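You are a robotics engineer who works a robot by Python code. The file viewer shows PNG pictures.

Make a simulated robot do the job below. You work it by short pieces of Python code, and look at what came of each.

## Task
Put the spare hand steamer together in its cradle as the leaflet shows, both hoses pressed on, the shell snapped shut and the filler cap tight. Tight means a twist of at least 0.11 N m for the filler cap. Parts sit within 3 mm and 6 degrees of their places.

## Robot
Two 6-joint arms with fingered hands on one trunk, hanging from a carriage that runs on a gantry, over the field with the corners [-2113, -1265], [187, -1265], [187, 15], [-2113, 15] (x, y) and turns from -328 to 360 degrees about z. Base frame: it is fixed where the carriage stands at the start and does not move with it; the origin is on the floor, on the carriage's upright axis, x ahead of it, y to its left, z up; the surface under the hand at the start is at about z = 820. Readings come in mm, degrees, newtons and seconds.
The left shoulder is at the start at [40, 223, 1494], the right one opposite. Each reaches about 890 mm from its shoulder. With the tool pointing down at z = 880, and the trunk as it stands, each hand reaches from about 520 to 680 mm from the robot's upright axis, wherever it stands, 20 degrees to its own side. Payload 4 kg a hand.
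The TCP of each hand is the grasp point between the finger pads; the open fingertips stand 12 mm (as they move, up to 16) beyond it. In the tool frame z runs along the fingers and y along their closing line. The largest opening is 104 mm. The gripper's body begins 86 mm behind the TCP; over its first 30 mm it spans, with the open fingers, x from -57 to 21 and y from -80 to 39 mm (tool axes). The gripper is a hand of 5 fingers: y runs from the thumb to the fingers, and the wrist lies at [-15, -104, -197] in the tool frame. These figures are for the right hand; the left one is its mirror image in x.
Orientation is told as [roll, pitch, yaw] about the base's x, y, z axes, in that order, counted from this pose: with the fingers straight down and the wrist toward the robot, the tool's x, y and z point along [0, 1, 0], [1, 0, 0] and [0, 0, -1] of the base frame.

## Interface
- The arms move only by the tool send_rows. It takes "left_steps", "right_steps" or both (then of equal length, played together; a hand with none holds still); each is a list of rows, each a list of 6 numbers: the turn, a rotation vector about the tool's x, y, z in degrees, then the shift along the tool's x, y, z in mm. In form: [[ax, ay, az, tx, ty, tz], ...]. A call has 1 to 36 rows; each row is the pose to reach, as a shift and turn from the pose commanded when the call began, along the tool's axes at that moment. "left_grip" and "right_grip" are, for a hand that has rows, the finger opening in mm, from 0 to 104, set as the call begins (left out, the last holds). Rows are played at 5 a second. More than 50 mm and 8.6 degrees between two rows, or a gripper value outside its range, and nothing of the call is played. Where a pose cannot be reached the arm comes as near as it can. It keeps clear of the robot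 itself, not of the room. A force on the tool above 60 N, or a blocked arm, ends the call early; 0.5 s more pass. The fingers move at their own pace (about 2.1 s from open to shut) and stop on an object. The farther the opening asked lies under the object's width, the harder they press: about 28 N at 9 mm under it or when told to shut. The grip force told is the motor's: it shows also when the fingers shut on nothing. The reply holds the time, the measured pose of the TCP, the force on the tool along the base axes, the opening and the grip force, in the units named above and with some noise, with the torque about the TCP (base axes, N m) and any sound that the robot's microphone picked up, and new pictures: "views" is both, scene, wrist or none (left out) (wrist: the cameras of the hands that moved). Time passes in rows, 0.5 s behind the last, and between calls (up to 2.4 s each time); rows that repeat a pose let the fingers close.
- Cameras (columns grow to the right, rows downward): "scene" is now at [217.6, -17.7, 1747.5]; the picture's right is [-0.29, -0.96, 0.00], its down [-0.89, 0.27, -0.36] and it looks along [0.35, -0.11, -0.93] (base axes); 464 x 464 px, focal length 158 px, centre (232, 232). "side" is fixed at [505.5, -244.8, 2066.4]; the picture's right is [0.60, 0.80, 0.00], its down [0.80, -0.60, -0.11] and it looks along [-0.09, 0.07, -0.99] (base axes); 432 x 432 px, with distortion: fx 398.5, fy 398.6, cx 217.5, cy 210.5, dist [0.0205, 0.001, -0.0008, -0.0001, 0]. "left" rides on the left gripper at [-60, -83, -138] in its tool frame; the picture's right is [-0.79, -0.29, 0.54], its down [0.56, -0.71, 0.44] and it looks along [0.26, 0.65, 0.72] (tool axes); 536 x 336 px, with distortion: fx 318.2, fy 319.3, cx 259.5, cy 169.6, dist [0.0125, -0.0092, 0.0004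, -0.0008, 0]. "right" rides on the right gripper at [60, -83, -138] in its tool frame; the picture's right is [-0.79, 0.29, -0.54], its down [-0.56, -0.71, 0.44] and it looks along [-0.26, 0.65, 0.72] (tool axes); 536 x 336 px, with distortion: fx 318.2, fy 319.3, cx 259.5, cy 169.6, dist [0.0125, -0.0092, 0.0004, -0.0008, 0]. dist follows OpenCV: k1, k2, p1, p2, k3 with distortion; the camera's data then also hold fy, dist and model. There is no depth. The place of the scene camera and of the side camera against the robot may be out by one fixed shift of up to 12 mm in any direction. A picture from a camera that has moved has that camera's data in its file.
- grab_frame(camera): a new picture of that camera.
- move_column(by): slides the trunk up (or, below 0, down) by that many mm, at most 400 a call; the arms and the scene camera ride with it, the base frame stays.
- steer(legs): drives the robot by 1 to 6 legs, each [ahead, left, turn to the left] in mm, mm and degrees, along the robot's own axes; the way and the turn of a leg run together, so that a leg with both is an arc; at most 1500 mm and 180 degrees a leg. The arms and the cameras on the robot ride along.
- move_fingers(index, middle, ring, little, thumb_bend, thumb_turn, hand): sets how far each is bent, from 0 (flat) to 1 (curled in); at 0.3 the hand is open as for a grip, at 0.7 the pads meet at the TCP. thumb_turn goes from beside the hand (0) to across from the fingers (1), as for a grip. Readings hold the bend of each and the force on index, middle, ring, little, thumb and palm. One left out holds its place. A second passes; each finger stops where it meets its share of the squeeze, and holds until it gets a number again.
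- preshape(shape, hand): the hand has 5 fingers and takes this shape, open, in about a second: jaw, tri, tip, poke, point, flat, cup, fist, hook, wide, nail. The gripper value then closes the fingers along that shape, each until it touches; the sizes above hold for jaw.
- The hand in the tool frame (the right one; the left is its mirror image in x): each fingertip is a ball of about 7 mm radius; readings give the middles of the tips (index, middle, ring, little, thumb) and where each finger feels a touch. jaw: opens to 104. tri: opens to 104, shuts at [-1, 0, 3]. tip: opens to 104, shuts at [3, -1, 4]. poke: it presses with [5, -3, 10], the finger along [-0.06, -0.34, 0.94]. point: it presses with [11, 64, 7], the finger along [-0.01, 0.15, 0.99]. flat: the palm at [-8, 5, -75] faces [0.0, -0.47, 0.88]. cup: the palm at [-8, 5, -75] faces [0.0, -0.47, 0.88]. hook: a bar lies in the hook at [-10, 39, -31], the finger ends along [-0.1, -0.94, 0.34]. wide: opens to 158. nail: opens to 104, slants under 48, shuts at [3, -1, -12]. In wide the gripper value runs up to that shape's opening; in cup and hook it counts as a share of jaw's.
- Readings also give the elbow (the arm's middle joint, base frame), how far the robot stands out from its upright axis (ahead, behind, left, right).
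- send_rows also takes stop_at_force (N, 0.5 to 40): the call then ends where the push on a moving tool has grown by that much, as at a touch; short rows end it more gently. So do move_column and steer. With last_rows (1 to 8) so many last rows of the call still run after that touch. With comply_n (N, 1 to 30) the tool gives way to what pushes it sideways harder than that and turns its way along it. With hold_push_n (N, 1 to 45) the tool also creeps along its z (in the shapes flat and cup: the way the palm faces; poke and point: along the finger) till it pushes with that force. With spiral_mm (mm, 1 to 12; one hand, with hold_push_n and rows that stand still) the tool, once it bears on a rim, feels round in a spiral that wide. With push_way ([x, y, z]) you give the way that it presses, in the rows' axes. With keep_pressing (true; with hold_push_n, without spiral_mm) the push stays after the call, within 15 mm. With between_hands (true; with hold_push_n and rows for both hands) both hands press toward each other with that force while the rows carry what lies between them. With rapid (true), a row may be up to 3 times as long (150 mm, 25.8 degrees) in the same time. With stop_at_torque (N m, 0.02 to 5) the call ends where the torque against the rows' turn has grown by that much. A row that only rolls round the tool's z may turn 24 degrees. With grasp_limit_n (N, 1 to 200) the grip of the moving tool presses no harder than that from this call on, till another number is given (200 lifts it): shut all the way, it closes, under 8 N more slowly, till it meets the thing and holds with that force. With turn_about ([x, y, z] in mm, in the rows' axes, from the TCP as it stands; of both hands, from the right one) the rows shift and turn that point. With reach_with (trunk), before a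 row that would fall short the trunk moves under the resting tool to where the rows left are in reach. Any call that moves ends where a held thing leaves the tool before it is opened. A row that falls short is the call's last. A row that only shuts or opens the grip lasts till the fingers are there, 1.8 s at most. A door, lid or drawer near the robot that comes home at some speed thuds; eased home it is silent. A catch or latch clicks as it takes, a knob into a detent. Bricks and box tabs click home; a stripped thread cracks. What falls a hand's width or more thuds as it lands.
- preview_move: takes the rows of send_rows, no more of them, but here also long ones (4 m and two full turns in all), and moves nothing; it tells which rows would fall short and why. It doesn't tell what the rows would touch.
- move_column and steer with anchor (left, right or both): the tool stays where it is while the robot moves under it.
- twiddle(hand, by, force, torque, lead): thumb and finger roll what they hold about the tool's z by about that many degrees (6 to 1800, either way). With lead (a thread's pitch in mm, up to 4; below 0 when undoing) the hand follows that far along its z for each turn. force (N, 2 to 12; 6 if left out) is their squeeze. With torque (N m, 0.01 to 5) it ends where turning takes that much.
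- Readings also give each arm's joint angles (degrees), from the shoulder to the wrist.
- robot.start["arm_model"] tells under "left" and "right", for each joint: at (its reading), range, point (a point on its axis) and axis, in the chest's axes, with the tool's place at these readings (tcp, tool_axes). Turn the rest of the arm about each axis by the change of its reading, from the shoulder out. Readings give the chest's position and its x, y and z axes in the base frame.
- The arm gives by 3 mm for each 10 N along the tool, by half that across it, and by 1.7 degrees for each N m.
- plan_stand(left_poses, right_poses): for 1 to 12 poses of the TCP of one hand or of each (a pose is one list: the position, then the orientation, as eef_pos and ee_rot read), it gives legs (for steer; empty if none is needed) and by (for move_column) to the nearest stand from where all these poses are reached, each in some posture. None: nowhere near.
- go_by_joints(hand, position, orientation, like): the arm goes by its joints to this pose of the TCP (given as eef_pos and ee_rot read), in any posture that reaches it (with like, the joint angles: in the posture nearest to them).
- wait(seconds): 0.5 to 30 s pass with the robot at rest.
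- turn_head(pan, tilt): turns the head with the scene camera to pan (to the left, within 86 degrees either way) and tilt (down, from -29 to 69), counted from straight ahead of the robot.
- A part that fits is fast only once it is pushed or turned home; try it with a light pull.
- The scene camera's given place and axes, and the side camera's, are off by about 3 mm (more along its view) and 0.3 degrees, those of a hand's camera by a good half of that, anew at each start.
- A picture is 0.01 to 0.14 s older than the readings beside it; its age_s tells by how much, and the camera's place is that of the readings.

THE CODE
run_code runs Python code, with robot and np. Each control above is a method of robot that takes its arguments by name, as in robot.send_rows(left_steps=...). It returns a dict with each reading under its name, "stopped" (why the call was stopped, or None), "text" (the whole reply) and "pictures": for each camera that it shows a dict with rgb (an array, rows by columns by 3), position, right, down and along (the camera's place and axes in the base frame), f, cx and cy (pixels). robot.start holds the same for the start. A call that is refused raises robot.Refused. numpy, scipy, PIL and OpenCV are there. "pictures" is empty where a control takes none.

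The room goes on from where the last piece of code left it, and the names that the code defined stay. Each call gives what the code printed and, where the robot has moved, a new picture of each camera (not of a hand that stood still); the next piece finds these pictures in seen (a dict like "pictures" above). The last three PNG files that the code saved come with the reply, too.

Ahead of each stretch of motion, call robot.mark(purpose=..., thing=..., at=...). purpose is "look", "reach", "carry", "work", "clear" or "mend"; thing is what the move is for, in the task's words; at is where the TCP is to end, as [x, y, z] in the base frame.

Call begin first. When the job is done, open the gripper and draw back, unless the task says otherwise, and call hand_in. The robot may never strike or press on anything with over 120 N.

Request:
begin()

```text
The code runs in /workdir/runs/start0.
time_s: 0.0
left_eef_pos: [591.3, 423.8, 1059.9]
left_ee_rot: [-0.1, 0.1, 0.0]
left_contact_force: [0.4, 0.1, -0.8]
left_torque: [-0.01, 0.01, 0.0]
left_opening: 103.9
left_grasp_force: 0.1
left_shape: jaw
left_bend: [0.3, 0.3, 0.3, 0.3, 0.3, 0.98]
left_finger forces: [0.1, 0.0, 0.0, 0.1, 0.0, 0.1]
left_fingertips: [[-9.9, 58.2, 3.2], [9.6, 59.3, 4.4], [30.9, 59.0, -0.3], [54.9, 55.8, -17.7], [0.2, -57.9, 1.8]]
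left_joint angles: [21.6, 21.9, 0.0, 82.7, 22.8, -67.9, -2.9]
left_elbow: [185.0, 352.0, 1209.0]
right_eef_pos: [363.8, -440.9, 1060.4]
right_ee_rot: [0.0, -0.1, 0.1]
right_contact_force: [0.6, 0.2, -0.1]
right_torque: [-0.02, -0.02, -0.01]
right_opening: 103.9
right_grasp_force: 0.0
right_shape: jaw
right_bend: [0.3, 0.3, 0.3, 0.3, 0.3, 0.98]
right_finger forces: [0.0, 0.0, 0.0, 0.0, 0.1, 0.0]
right_fingertips: [[11.9, 57.9, 3.4], [-10.9, 59.0, 3.6], [-30.9, 58.9, 0.1], [-55.3, 55.6, -17.8], [-1.0, -58.3, 1.9]]
right_joint angles: [-41.0, 67.1, 0.0, 121.1, 18.6, -37.2, 51.7]
right_elbow: [-25.8, -542.4, 1369.0]
trunk travel left (down, up): [-667.0, 133.0]
robot x, y, heading: [1.6, -3.3, 0.1]
stands out: [668.0, 98.0, 487.0, 619.0]
chest position: [0.3, 0.8, 1494.4]
chest axes: [[1.0, 0.0, 0.0], [0.0, 1.0, 0.0], [0.0, 0.0, 1.0]]
head pan, tilt: [-17.1, 68.8]
at 0 s; pictures: scene, right, left, side
```

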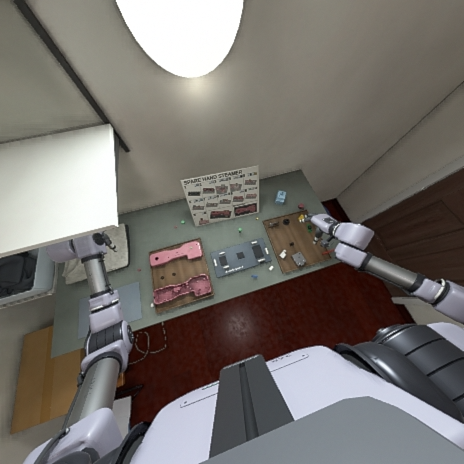

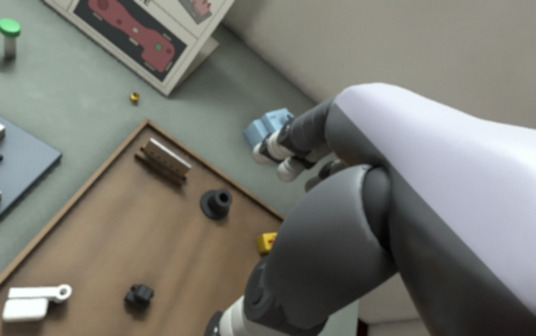

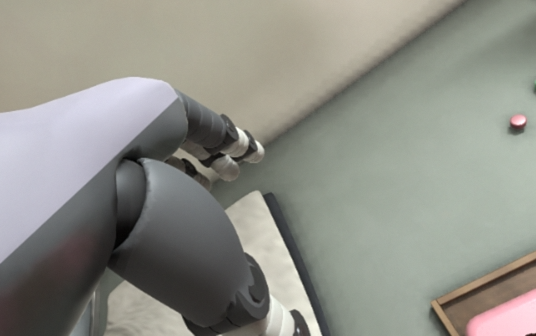

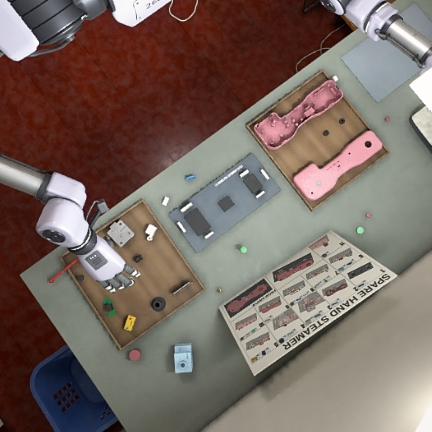

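```python
from PIL import Image
import cv2, os
print(os.getcwd())
S=robot.start
print(S.keys())
for k,p in S['pictures'].items():
    print(k,{a:(b if a!='rgb' else b.shape) for a,b in p.items()})
def crop(rgb,box,s,name):
    im=Image.fromarray(rgb).crop(box); im=im.resize((im.width*s,im.height*s),Image.LANCZOS); im.save(name)
P=S['pictures']
crop(P['side']['rgb'],(0,0,432,432),3,'a.png')
crop(P['scene']['rgb'],(130,150,350,320),6,'b.png')
im=Image.fromarray(P['side']['rgb']).crop((200,210,410,400)).resize((1260,1140),Image.LANCZOS).rotate(180-35,Image.BICUBIC); im.save('c.png')
print(S['arm_model'])
```

```text
/workdir/runs/start0
dict_keys(['stopped', 'text', 'time_s', 'left_eef_pos', 'left_ee_rot', 'left_contact_force', 'left_torque', 'left_opening', 'left_grasp_force', 'left_shape', 'left_bend', 'left_finger forces', 'left_fingertips', 'left_joint angles', 'left_elbow', 'right_eef_pos', 'right_ee_rot', 'right_contact_force', 'right_torque', 'right_opening', 'right_grasp_force', 'right_shape', 'right_bend', 'right_finger forces', 'right_fingertips', 'right_joint angles', 'right_elbow', 'trunk travel left (down, up)', 'robot x, y, heading', 'stands out', 'chest position', 'chest axes', 'head pan, tilt', 'pictures', 'arm_model'])
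scene {'position': array([ 217.6,  -17.7, 1747.5]), 'right': array([-0.2937, -0.9559,  0.    ]), 'down': array([-0.8909,  0.2738, -0.3624]), 'along': array([ 0.3464, -0.1064, -0.932 ]), 'f': 157.7, 'cx': 232.0, 'cy': 232.0, 'age_s': 0.042, 'rgb': (464, 464, 3)}
right {'position': array([ 280.9, -381.1, 1200.4]), 'right': array([ 0.2894, -0.7886,  0.5425]), 'down': array([-0.7053, -0.5588, -0.4362]), 'along': array([ 0.6472, -0.2565, -0.7179]), 'f': 318.2, 'cx': 259.5, 'cy': 169.6, 'fy': 319.3, 'dist': array([ 0.0125, -0.0092,  0.0004, -0.0008,  0.    ]), 'model': 'radial', 'age_s': 0.033, 'rgb': (336, 536, 3)}
left {'position': array([ 509. ,  364.1, 1198.8]), 'right': array([-0.2879, -0.7889, -0.543 ]), 'down': array([-0.7047,  0.5585, -0.4377]), 'along': array([ 0.6484,  0.2567, -0.7167]), 'f': 318.2, 'cx': 259.5, 'cy': 169.6, 'fy': 319.3, 'dist': array([ 0.0125, -0.0092,  0.0004, -0.0008,  0.    ]), 'model': 'radial', 'age_s': 0.035, 'rgb': (336, 536, 3)}
side {'position': array([ 505.5, -244.8, 2066.4]), 'right': array([0.6001, 0.8   , 0.    ]), 'down': array([ 0.7951, -0.5964, -0.1099]), 'along': array([-0.0879,  0.066 , -0.9939]), 'f': 398.5, 'cx': 217.5, 'cy': 210.5, 'fy': 398.6, 'dist': array([ 0.0205,  0.001 , -0.0008, -0.0001,  0.    ]), 'model': 'radial', 'age_s': 0.062, 'rgb': (432, 432, 3)}
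{'left': {'at': [21.6, 21.9, 0.0, 82.74, 22.84, -67.87, -2.91], 'range': [[-66.0, 170.0], [-23.0, 147.0], [0.0, 0.0], [2.0, 144.0], [-164.0, 164.0], [-115.0, 115.0], [-172.0, 172.0]], 'point': [[40.0, 152.4, 0.0], [40.0, 223.0, 0.0], [75.3, 261.5, -89.0], [185.7, 351.4, -285.7], [287.8, 367.2, -287.7], [488.0, 439.6, -235.8], [521.2, 439.6, -279.8]], 'axis': [[0.0, -1.0, 0.0], [0.9298, 0.0, 0.3681], [0.0, 0.0, 0.0], [0.1373, -0.9278, -0.3468], [-0.9655, -0.0472, -0.2561], [0.0407, -0.9987, 0.0306], [-0.602, 0.0, 0.7985]], 'slides': [False, False, False, False, False, False, False], 'tcp': [592.5, 424.6, -433.1], 'tool_axes': [[-0.0001, 1.0, 0.0], [1.0, 0.0001, 0.0002], [0.0002, 0.0, -1.0]]}, 'right': {'at': [-40.97, 67.15, 0.0, 121.06, 18.6, -37.19, 51.66], 'range': [[-66.0, 170.0], [-23.0, 147.0], [0.0, 0.0], [2.0, 144.0], [-164.0, 164.0], [-115.0, 115.0], [-172.0, 172.0]], 'point': [[40.0, -152.3, 0.0], [40.0, -223.0, 0.0], [13.7, -318.1, -30.3], [-24.8, -540.1, -120.7], [57.3, -517.0, -179.2], [260.0, -455.9, -235.9], [293.1, -455.9, -279.8]], 'axis': [[0.0, -1.0, 0.0], [-0.755, 0.0, 0.6557], [0.0, 0.0, 0.0], [0.6042, -0.3884, 0.6957], [0.7782, 0.4754, -0.4104], [0.6273, -0.6198, 0.4714], [0.6017, 0.0014, -0.7988]], 'slides': [False, False, False, False, False, False, False], 'tcp': [364.4, -440.7, -433.1], 'tool_axes': [[-0.0013, 1.0, 0.0008], [1.0, 0.0013, -0.0002], [-0.0002, 0.0008, -1.0]]}}
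at 0 s; pictures: a.png, b.png, c.png
```

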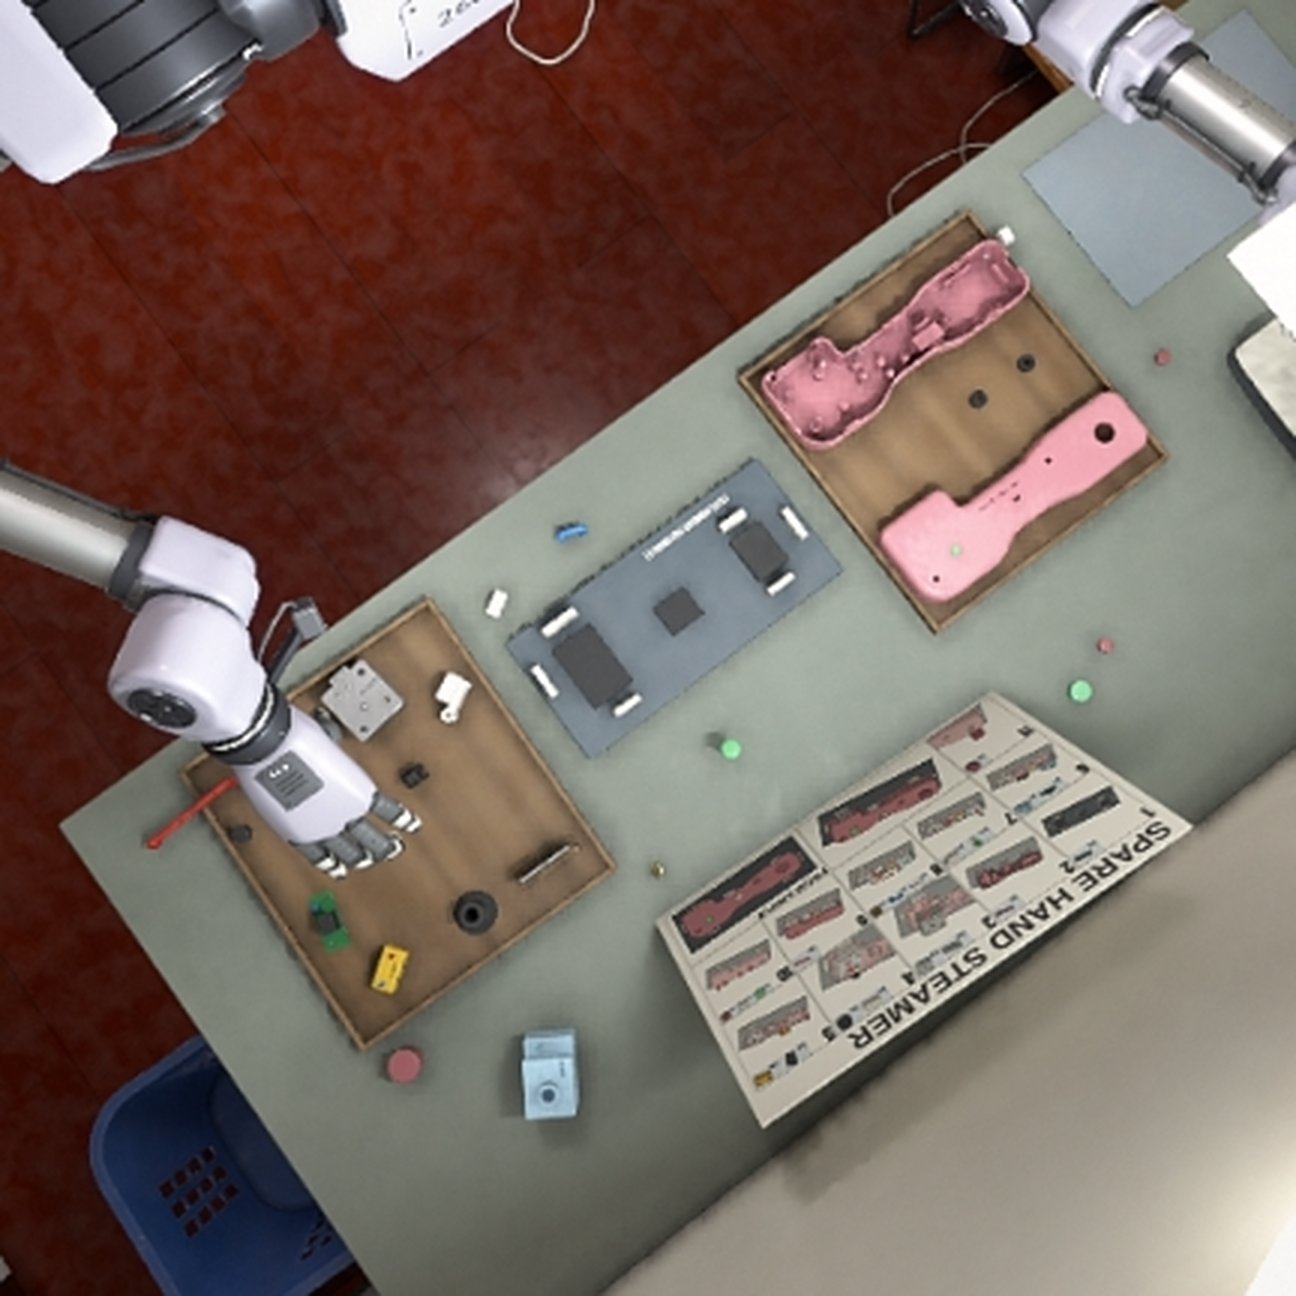

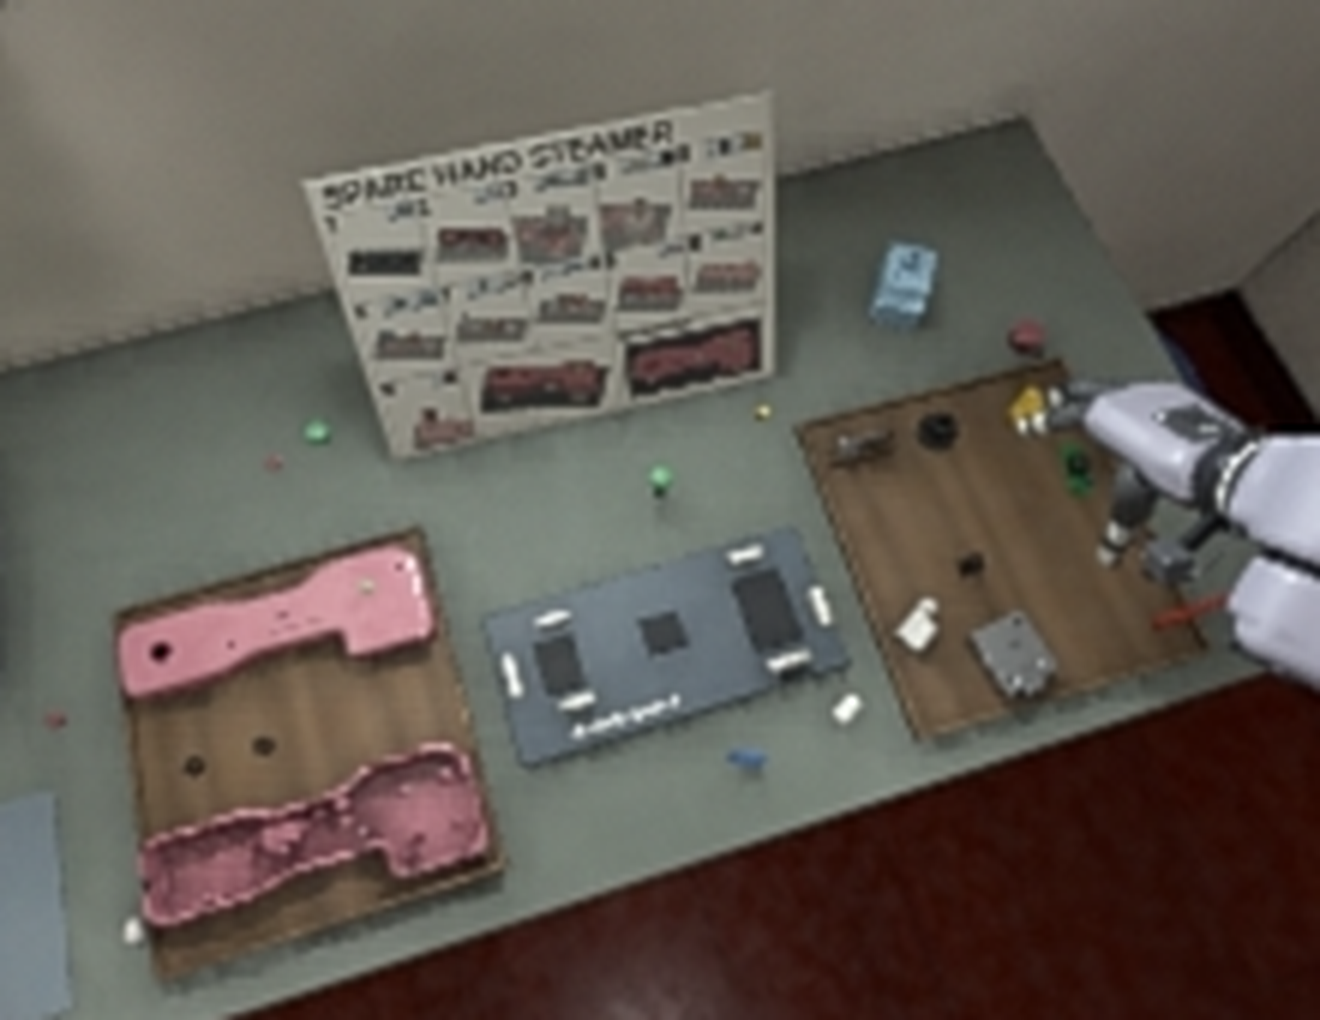

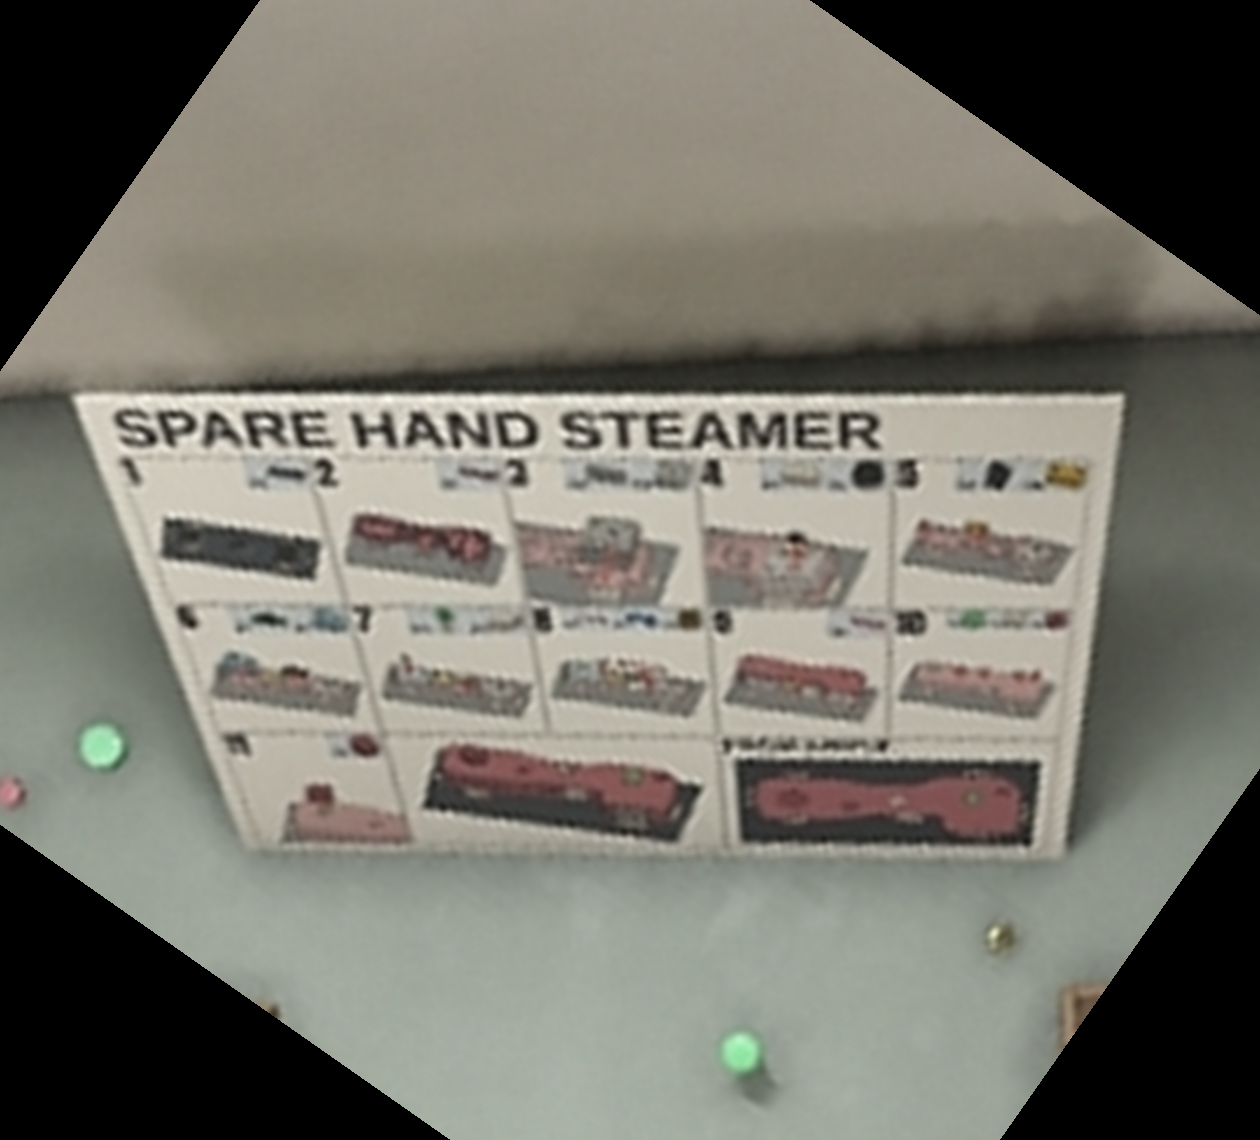

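```python
from scipy.spatial.transform import Rotation as Rot
from PIL import ImageDraw
np.set_printoptions(precision=2,suppress=True,linewidth=160)
def KD(p):
    K=np.array([[p['f'],0,p['cx']],[0,p.get('fy',p['f']),p['cy']],[0,0,1.]])
    return K,np.array(p.get('dist',np.zeros(5)),float)
def camR(p): return np.array([p['right'],p['down'],p['along']],float)
def proj(p,X):
    X=np.asarray(X,float); sh=X.shape[:-1]
    c=(X.reshape(-1,3)-p['position'])@camR(p).T
    K,d=KD(p); x=c[:,0]/c[:,2]; y=c[:,1]/c[:,2]; r2=x*x+y*y
    k=1+d[0]*r2+d[1]*r2*r2+d[4]*r2**3
    xd=x*k+2*d[2]*x*y+d[3]*(r2+2*x*x); yd=y*k+d[2]*(r2+2*y*y)+2*d[3]*x*y
    uv=np.stack([K[0,0]*xd+K[0,2],K[1,1]*yd+K[1,2]],-1)
    uv[(c[:,2]<=0)|(r2>6)]=-1e4
    return uv.reshape(sh+(2,))
def ray(p,uv):
    K,d=KD(p); n=cv2.undistortPoints(np.array(uv,float).reshape(1,1,2),K,d).ravel()
    v=np.linalg.inv(camR(p))@np.array([n[0],n[1],1.]); return v/np.linalg.norm(v)
def onz(p,uv,z):
    v=ray(p,uv); return p['position']+v*(z-p['position'][2])/v[2]
def tri(obs):
    A=np.zeros((3,3));b=np.zeros(3)
    for p,uv in obs:
        v=ray(p,uv);M=np.eye(3)-np.outer(v,v);A+=M;b+=M@p['position']
    X=np.linalg.solve(A,b)
    return X,[np.round(proj(p,X)-uv,1) for p,uv in obs]
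def ortho(p,xr,yr,z,s,name=None,grid=50):
    # up = +x, right = -y
    H=int((xr[1]-xr[0])*s);W=int((yr[1]-yr[0])*s)
    xx=xr[1]-(np.arange(H)+.5)/s; yy=yr[1]-(np.arange(W)+.5)/s
    X=np.stack([np.repeat(xx[:,None],W,1),np.repeat(yy[None],H,0),np.full((H,W),z)],-1)
    uv=proj(p,X).astype(np.float32)
    im=cv2.remap(p['rgb'],uv[...,0],uv[...,1],cv2.INTER_CUBIC)
    im=Image.fromarray(im)
    if grid:
        d=ImageDraw.Draw(im,'RGBA')
        for x in range(int(np.ceil(xr[0]/grid)*grid),int(xr[1])+1,grid):
            r=(xr[1]-x)*s; d.line([(0,r),(W,r)],fill=(0,255,255,70)); d.text((2,r-11),str(x),fill=(255,255,0,255))
        for y in range(int(np.ceil(yr[0]/grid)*grid),int(yr[1])+1,grid):
            c=(yr[1]-y)*s; d.line([(c,0),(c,H)],fill=(0,255,255,70)); d.text((c+2,2),str(y),fill=(255,255,0,255))
    if name: im.save(name)
    return im
def avg(cam,n=6):
    ps=[robot.grab_frame(camera=cam)['pictures'][cam] for i in range(n)]
    p=dict(ps[-1]); p['rgb']=np.mean([q['rgb'] for q in ps],0).round().astype(np.uint8)
    for k in ['position','right','down','along']: p[k]=np.mean([q[k] for q in ps],0)
    return p
side0=avg('side'); scene0=avg('scene')
print(robot.grab_frame(camera='side')['text'])
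ortho(side0,(250,850),(-700,400),820,1.5,'a.png')
ortho(scene0,(250,850),(-700,400),820,1.5,'b.png')
for a,b in [((992/3,691/3),(130+305/6,150+182/6)),((657/3,918/3),(130+775/6,150+374/6)),((992/3,691/3),(130+393/6,150+460/6)),((1192/3,826/3),(130+305/6,150+182/6)),((764/3,1127/3),(130+771/6,150+92/6)),((731/3,748/3),(130+660/6,150+477/6))]:
    print(tri([(side0,np.array(a)-.5),(scene0,np.array(b)-.5)]))
```

```text
taken
(array([ 605.27,    1.97, 1301.47]), [array([ 21.2, -10.9]), array([13.5,  0.8])])
(array([ 631.39, -329.26,  848.67]), [array([ 1.7, -0. ]), array([0.7, 0.2])])
(array([654.49,  82.22, 845.99]), [array([ 2. , -0.5]), array([1. , 0.2])])
(array([ 800.97,   71.4 , 1102.76]), [array([ 1.4, -0.4]), array([0.7, 0.2])])
(array([ 783.55, -340.67, 1094.72]), [array([ 1.9, -0.1]), array([0.8, 0.2])])
(array([ 540.68, -169.19,  883.35]), [array([ 1.9, -0.1]), array([0.9, 0.3])])
at 0 s; pictures: a.png, b.png
```

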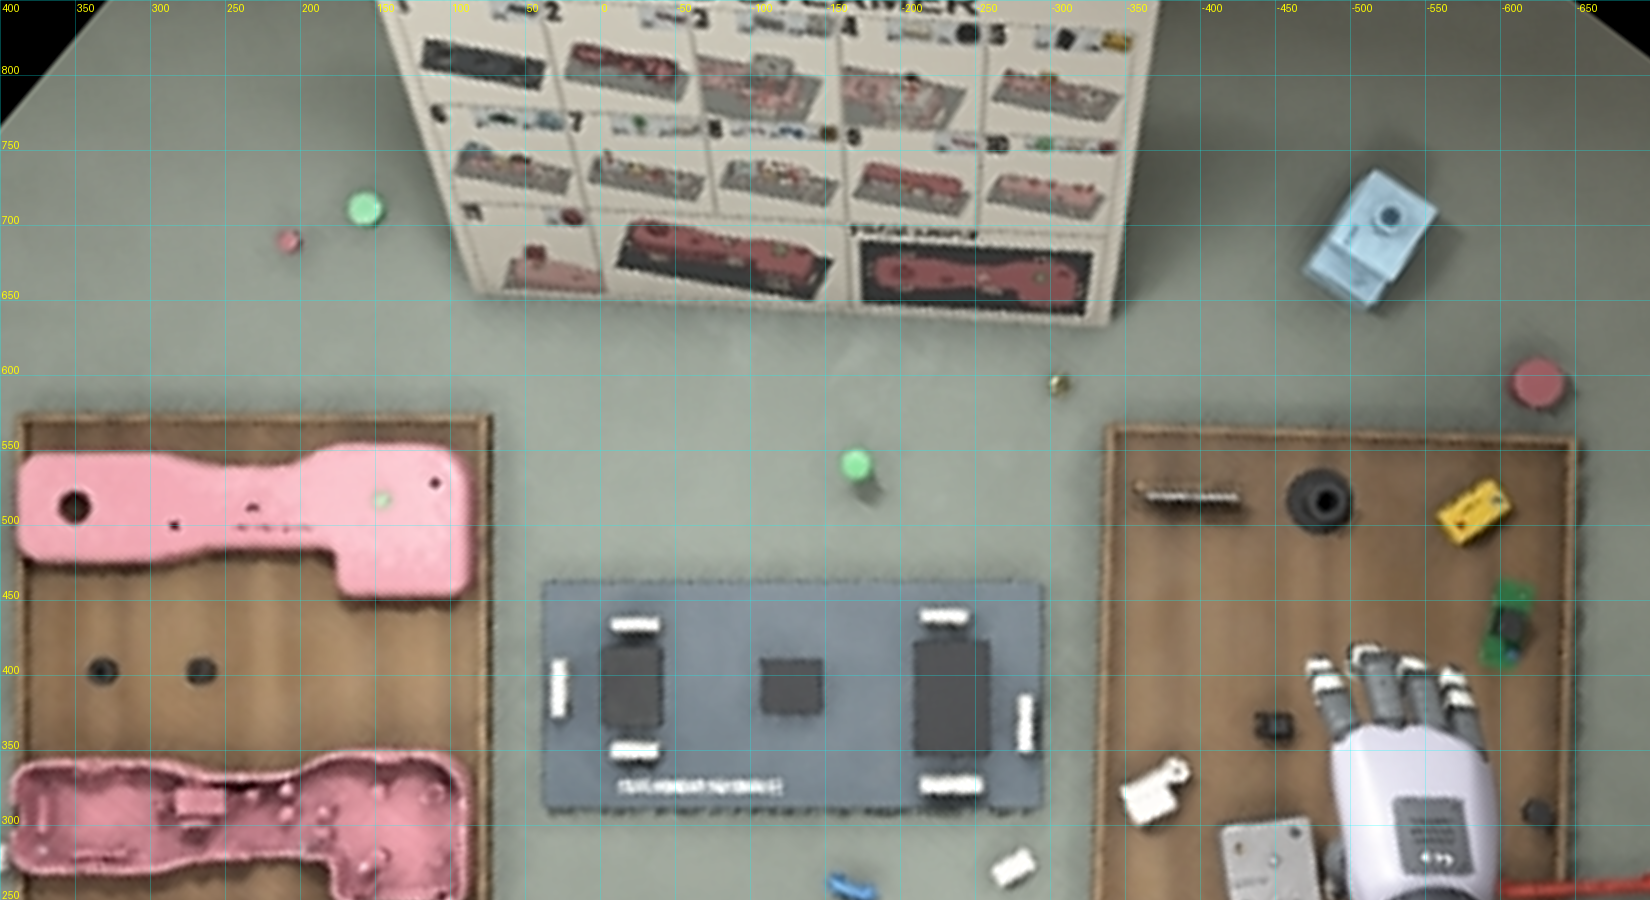

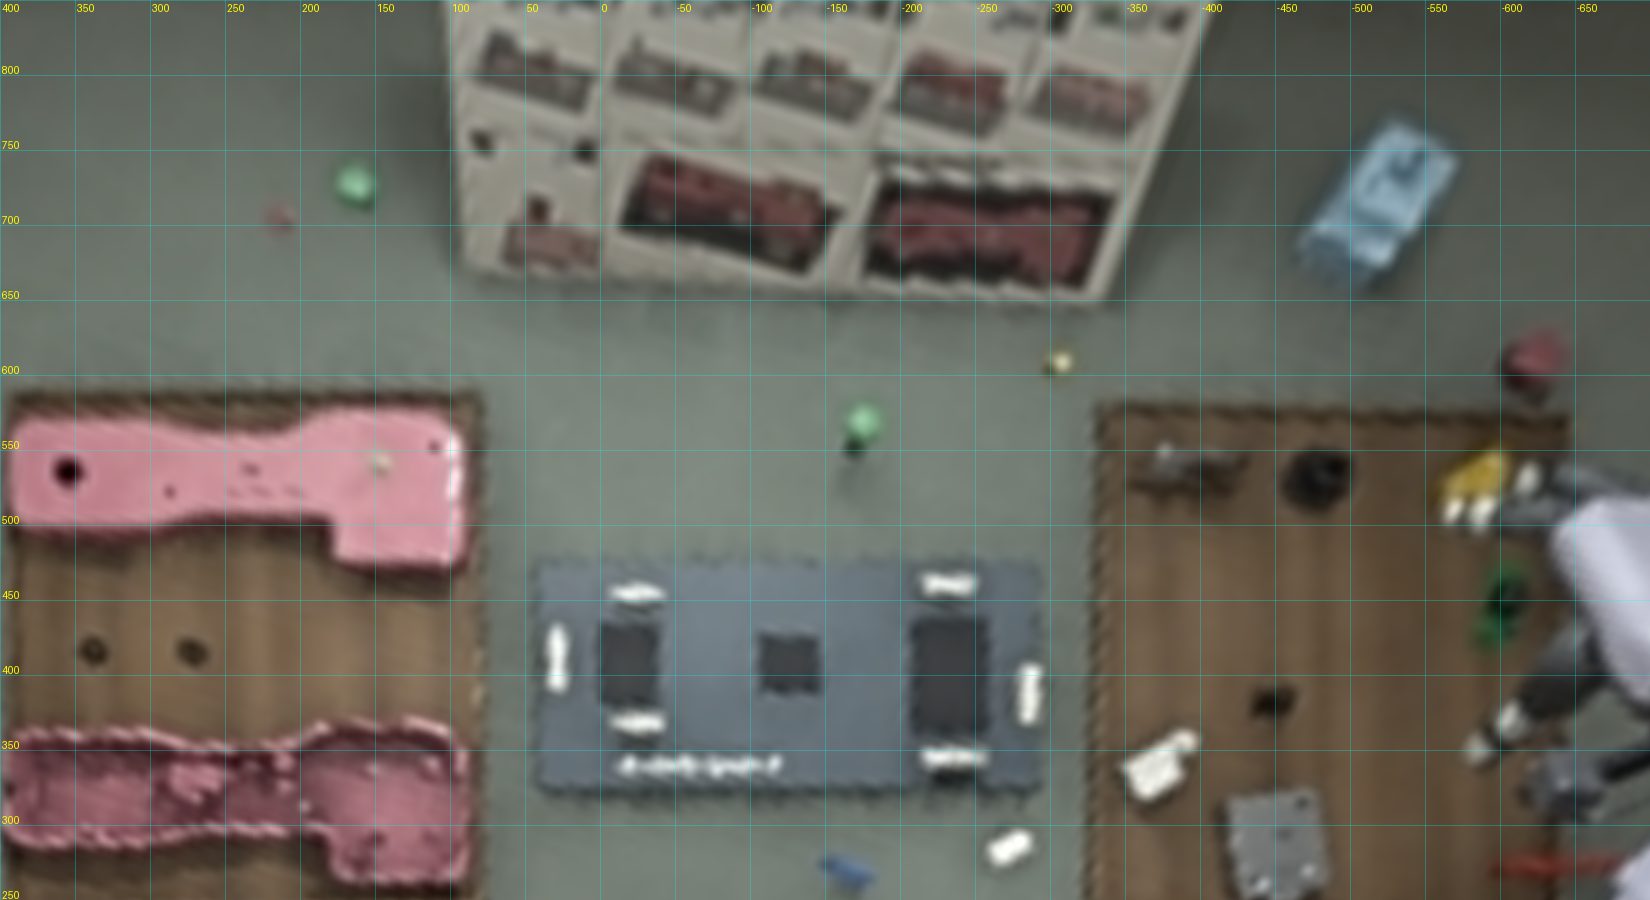

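```python
from scipy.optimize import least_squares
R0=np.array([[0,1,0],[1,0,0],[0,0,-1.]]).T
def RR(r=0,p=0,y=0): return Rot.from_euler('xyz',[r,p,y],degrees=True).as_matrix()@R0
def RPY(R): return Rot.from_matrix(R@R0.T).as_euler('xyz',degrees=True)
def rv(v): return Rot.from_rotvec(np.radians(v)).as_matrix()
st={'r':S}
def upd(r):
    if 'right_eef_pos' in r: st['r']=r
    return r
def pose(h):
    r=st['r']; return np.array(r[h+'_eef_pos'],float),RR(*r[h+'_ee_rot'])
AM=S['arm_model']; JI=[0,1,3,4,5,6]
def chest(r=None):
    r=r or st['r']; return np.array(r['chest position'],float),Rot.from_euler('z',r['robot x, y, heading'][2],degrees=True).as_matrix()
def fk(h,q,ch=None):
    m=AM[h]; c,A=ch or chest(); R=np.eye(3);t=np.zeros(3);pts=[]
    for k,i in enumerate(JI):
        pt=np.array(m['point'][i]);ax=np.array(m['axis'][i]);ax=ax/np.linalg.norm(ax)
        pts.append(R@pt+t)
        Ri=cv2.Rodrigues(ax*np.radians(q[k]-m['at'][i]))[0]
        t=t+R@(pt-Ri@pt);R=R@Ri
    return c+A@(R@np.array(m['tcp'])+t),A@R@np.array(m['tool_axes']).T,np.array(pts)@A.T+c
def qnow(h): return np.array(st['r'][h+'_joint angles'],float)[JI]
LO=np.array(AM['right']['range'])[JI,0];HI=np.array(AM['right']['range'])[JI,1]
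def ik(h,p,R,q0=None,ch=None):
    q0=qnow(h) if q0 is None else q0
    def f(q):
        a,B,_=fk(h,q,ch); return np.r_[a-p,200*cv2.Rodrigues(B@R.T)[0].ravel()]
    s=least_squares(f,np.clip(q0,LO+1.1,HI-1.1),bounds=(LO+1,HI-1),max_nfev=60)
    return s.x,np.linalg.norm(s.fun)
def interp(p0,R0_,wps,step=40,ang=7.5):
    out=[]
    for w in wps:
        p1,R1=np.array(w[0],float),w[1]; s=w[2] if len(w)>2 else step
        v=Rot.from_matrix(R0_.T@R1).as_rotvec()
        n=max(1,int(np.ceil(max(np.linalg.norm(p1-p0)/s,np.degrees(np.linalg.norm(v))/ang)-1e-6)))
        for k in range(1,n+1): out.append((p0+(p1-p0)*k/n,R0_@Rot.from_rotvec(v*k/n).as_matrix()))
        p0,R0_=p1,R1
    return out
def torows(p0,R0_,ps): return [list(map(float,np.r_[np.degrees(Rot.from_matrix(R0_.T@R).as_rotvec()),R0_.T@(p-p0)])) for p,R in ps]
def rows(h,wps,hold=0,**k):
    p0,Rr=pose(h); r=torows(p0,Rr,interp(p0,Rr,wps,**k)); return r+[r[-1]]*hold
def rep(r,hs=('right',)):
    if r.get('stopped'): print('STOPPED:',r['stopped'])
    for h in hs:
        print(h,'t',r['time_s'],'p',r[h+'_eef_pos'],'rot',r[h+'_ee_rot'],'F',r[h+'_contact_force'],'T',r[h+'_torque'],'open',r[h+'_opening'],'gf',r[h+'_grasp_force'],'ff',r[h+'_finger forces'])
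    known=('time_s','left_','right_','trunk travel','robot x','stands out','chest','head pan')
    ex=[l for l in r['text'].split('\n') if not l.startswith(known)]
    if ex: print('  |',' / '.join(ex))
def go(h,wps,grip=None,hold=0,step=40,ang=7.5,**kw):
    a={h+'_steps':rows(h,wps,hold,step=step,ang=ang)}
    if grip is not None: a[h+'_grip']=float(grip)
    r=upd(robot.send_rows(**a,**kw)); rep(r,(h,)); return r
def pv(h,wps,**k):
    r=robot.preview_move(**{h+'_steps':rows(h,wps,**k)}); print(r['text'])
CAM={'right':(np.array([60,-83,-138.]),np.array([[-0.79,0.29,-0.54],[-0.56,-0.71,0.44],[-0.26,0.65,0.72]])),}
for h in ['right','left']:
    p,R=np.array(S[h+'_eef_pos']),RR(*S[h+'_ee_rot']); c=P[h]
    CAM[h]=(R.T@(c['position']-p),camR(c)@R); print(h,CAM[h])
def vcam(h,p,R):
    c=dict(P[h]); c['position']=p+R@CAM[h][0]; M=CAM[h][1]@R.T; c['right'],c['down'],c['along']=M; return c
# leaflet frame
L0=np.array([660,85,820.]);Lu=np.array([-22,-418,0.]);Lu/=np.linalg.norm(Lu)
Lv=np.array([150,-8,255.]);Lv-=Lu*(Lv@Lu);Lv/=np.linalg.norm(Lv);Ln=np.cross(Lu,Lv);print(Ln)
def LP(u,v,n=0): return L0+Lu*u+Lv*v+Ln*n
for uv in [(0,0),(418,0),(0,296),(418,296)]: print(proj(side0,LP(*uv))*3,(proj(scene0,LP(*uv))-[130,150])*6,proj(P['right'],LP(*uv)))
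for h in ['right','left']:
  for pit in [-30,-20]:
    R=RR(0,pit,0)
    for (u,v) in [(350,215),(210,215),(70,215),(70,90),(210,90),(350,90)]:
        d=CAM[h][1].T@np.array([-0.4 if h=='right' else 0.45,0,1]);d/=np.linalg.norm(d)
        cp=LP(u,v)-R@d*205; p=cp-R@CAM[h][0]
        q,e=ik(h,p,R); print(h,pit,u,v,p,(p-L0)@Ln,q,round(e,1))
```

```text
right (array([  59.94,  -82.55, -140.14]), array([[-0.79,  0.29, -0.54],
       [-0.56, -0.71,  0.43],
       [-0.26,  0.65,  0.72]]))
left (array([ -59.94,  -82.54, -138.65]), array([[-0.79, -0.29,  0.54],
       [ 0.56, -0.7 ,  0.44],
       [ 0.26,  0.65,  0.72]]))
[-0.86  0.05  0.51]
[994.87 692.05] [397.62 463.91] [-105.72 -115.39]
[661.73 920.12] [772.82 379.02] [167.8   96.01]
[1192.03  826.31] [307.35 194.81] [   8.2  -352.23]
[ 769.54 1122.28] [767.21 103.17] [295.83 -86.31]
right -30 350 215 [ 715.73 -341.24 1028.99] 38.82078361657936 [ 27.71   8.    58.81  17.92 -20.16 -11.76] 0.0
right -30 210 215 [ 723.08 -201.43 1028.99] 38.82078361657936 [ 27.88  -6.76  53.56 -20.81 -15.19  15.9 ] 0.0
right -30 70 215 [ 730.44  -61.63 1028.99] 38.82078361657936 [ 33.25 -13.96  33.79 -93.73 -11.69  85.98] 0.0
right -30 70 90 [667.09 -58.29 921.28] 38.82078361657949 [  25.48  -10.85   47.09  121.42    9.62 -128.98] 0.0
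right -30 210 90 [ 659.73 -198.1   921.28] 38.82078361657949 [21.46 -5.3  46.04 -4.62 -0.76  0.99] 13.4
right -30 350 90 [ 652.37 -337.9   921.28] 38.82078361657948 [ 20.86   8.35  52.83  41.76  -8.55 -35.36] 0.0
right -20 350 215 [ 720.38 -341.24 1034.68] 37.707123823581945 [ 33.04   7.75  56.08  13.06 -32.6   -7.84] 0.0
right -20 210 215 [ 727.74 -201.43 1034.68] 37.707123823581945 [ 32.89  -6.94  53.7  -12.91 -30.06   8.42] 0.0
right -20 70 215 [ 735.09  -61.63 1034.68] 37.70712382358196 [ 38.75 -18.06  34.24 -49.96 -22.74  41.88] 0.0
right -20 70 90 [671.74 -58.29 926.97] 37.70712382358209 [  31.79  -12.22   22.46 -106.2   -11.6   101.3 ] 0.0
right -20 210 90 [ 664.38 -198.1   926.97] 37.70712382358208 [ 24.49  -6.49  44.27 -25.86 -12.84  21.85] 0.0
right -20 350 90 [ 657.02 -337.9   926.97] 37.70712382358207 [ 24.44   7.23  50.72  18.83 -18.9  -13.92] 0.0
left -30 350 215 [ 717.35 -192.25 1033.26] 46.339894565061236 [  47.44  -22.     23.04  147.25    8.25 -152.33] 76.2
left -30 210 215 [ 724.71  -52.44 1033.26] 46.33989456506134 [  49.13  -20.2     3.   -128.56  -24.63  124.79] 0.7
left -30 70 215 [ 732.07   87.37 1033.26] 46.33989456506125 [ 32.34 -13.31  37.07 -81.29 -10.94  73.44] 0.0
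left -30 70 90 [668.71  90.7  925.56] 46.33989456506148 [  24.24   -6.84   48.78  139.68    7.61 -144.62] 0.0
left -30 210 90 [661.35 -49.1  925.56] 46.33989456506137 [  32.76  -22.     34.09   90.53   16.36 -102.47] 12.7
left -30 350 90 [ 654.   -188.91  925.56] 46.33989456506146 [  35.31  -22.     28.01  138.1     4.42 -146.9 ] 84.9
left -20 350 215 [ 722.72 -192.25 1038.61] 44.43218039964126 [  53.5   -22.     16.62  151.84   15.07 -151.97] 73.5
left -20 210 215 [ 730.08  -52.44 1038.61] 44.43218039964136 [ 51.86 -22.     3.   -99.51 -20.83  97.87] 7.2
left -20 70 215 [ 737.44   87.37 1038.61] 44.432180399641275 [ 38.04 -16.75  38.18 -41.68 -24.06  33.47] 0.0
left -20 70 90 [674.08  90.7  930.9 ] 44.43218039964155 [ 29.8  -11.17  27.33 -91.84  -9.84  86.66] 0.0
left -20 210 90 [666.72 -49.1  930.9 ] 44.43218039964145 [  41.75  -19.11    3.   -126.39  -21.33  123.32] 14.4
left -20 350 90 [ 659.37 -188.91  930.9 ] 44.432180399641545 [  41.12  -22.     21.36  142.36   10.2  -146.4 ] 78.6
at 0 s; pictures: none, as the robot has not moved
```

```python
def leafpose(h,u,v,pit=-18,dist=215,yaw=0,roll=0):
    R=RR(roll,pit,yaw)
    d=CAM[h][1].T@np.array([-0.4 if h=='right' else 0.45,0,1]);d/=np.linalg.norm(d)
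    cp=LP(u,v)-R@d*dist; return cp-R@CAM[h][0],R
def leafview(p,ur,vr,s,name=None):
    H=int((vr[1]-vr[0])*s);W=int((ur[1]-ur[0])*s)
    vv=vr[1]-(np.arange(H)+.5)/s; uu=ur[0]+(np.arange(W)+.5)/s
    X=L0+uu[None,:,None]*Lu+vv[:,None,None]*Lv
    uv=proj(p,X).astype(np.float32)
    im=Image.fromarray(cv2.remap(p['rgb'],uv[...,0],uv[...,1],cv2.INTER_LANCZOS4))
    if name: im.save(name)
    return im
def big(p,name,s=3,box=None):
    h,w=p['rgb'].shape[:2]; crop(p['rgb'],box or (0,0,w,h),s,name)
def mark(purpose,thing,at): robot.mark(purpose=purpose,thing=thing,at=[float(x) for x in at])
p,R=leafpose('right',335,205)
pv('right',[(p,R)],step=30)
mark('look','leaflet',p)
r=go('right',[(p,R)],grip=8,step=30)
LF=[avg('right')]
big(LF[0],'a.png'); leafview(LF[0],(160,430),(100,300),5,'b.png')
```

```text
every row is in reach
right fingertips at the last pose, as now bent (base frame): [[766.0, -315.0, 1048.0], [768.0, -336.0, 1048.0], [766.0, -357.0, 1051.0], [757.0, -381.0, 1067.0], [655.0, -326.0, 1013.0]]
right t 3.1 p [710.9, -325.3, 1031.7] rot [0.3, -17.9, 0.0] F [-0.6, -0.5, 0.8] T [-0.02, -0.03, 0.03] open 8.2 gf 0.0 ff [0.0, 0.0, 0.0, 0.0, 0.0, 0.1]
  | right joints allow a turn about the tool's z of: [90.0, -50.0]
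at 3 s; pictures: scene, right, side, a.png, b.png
```

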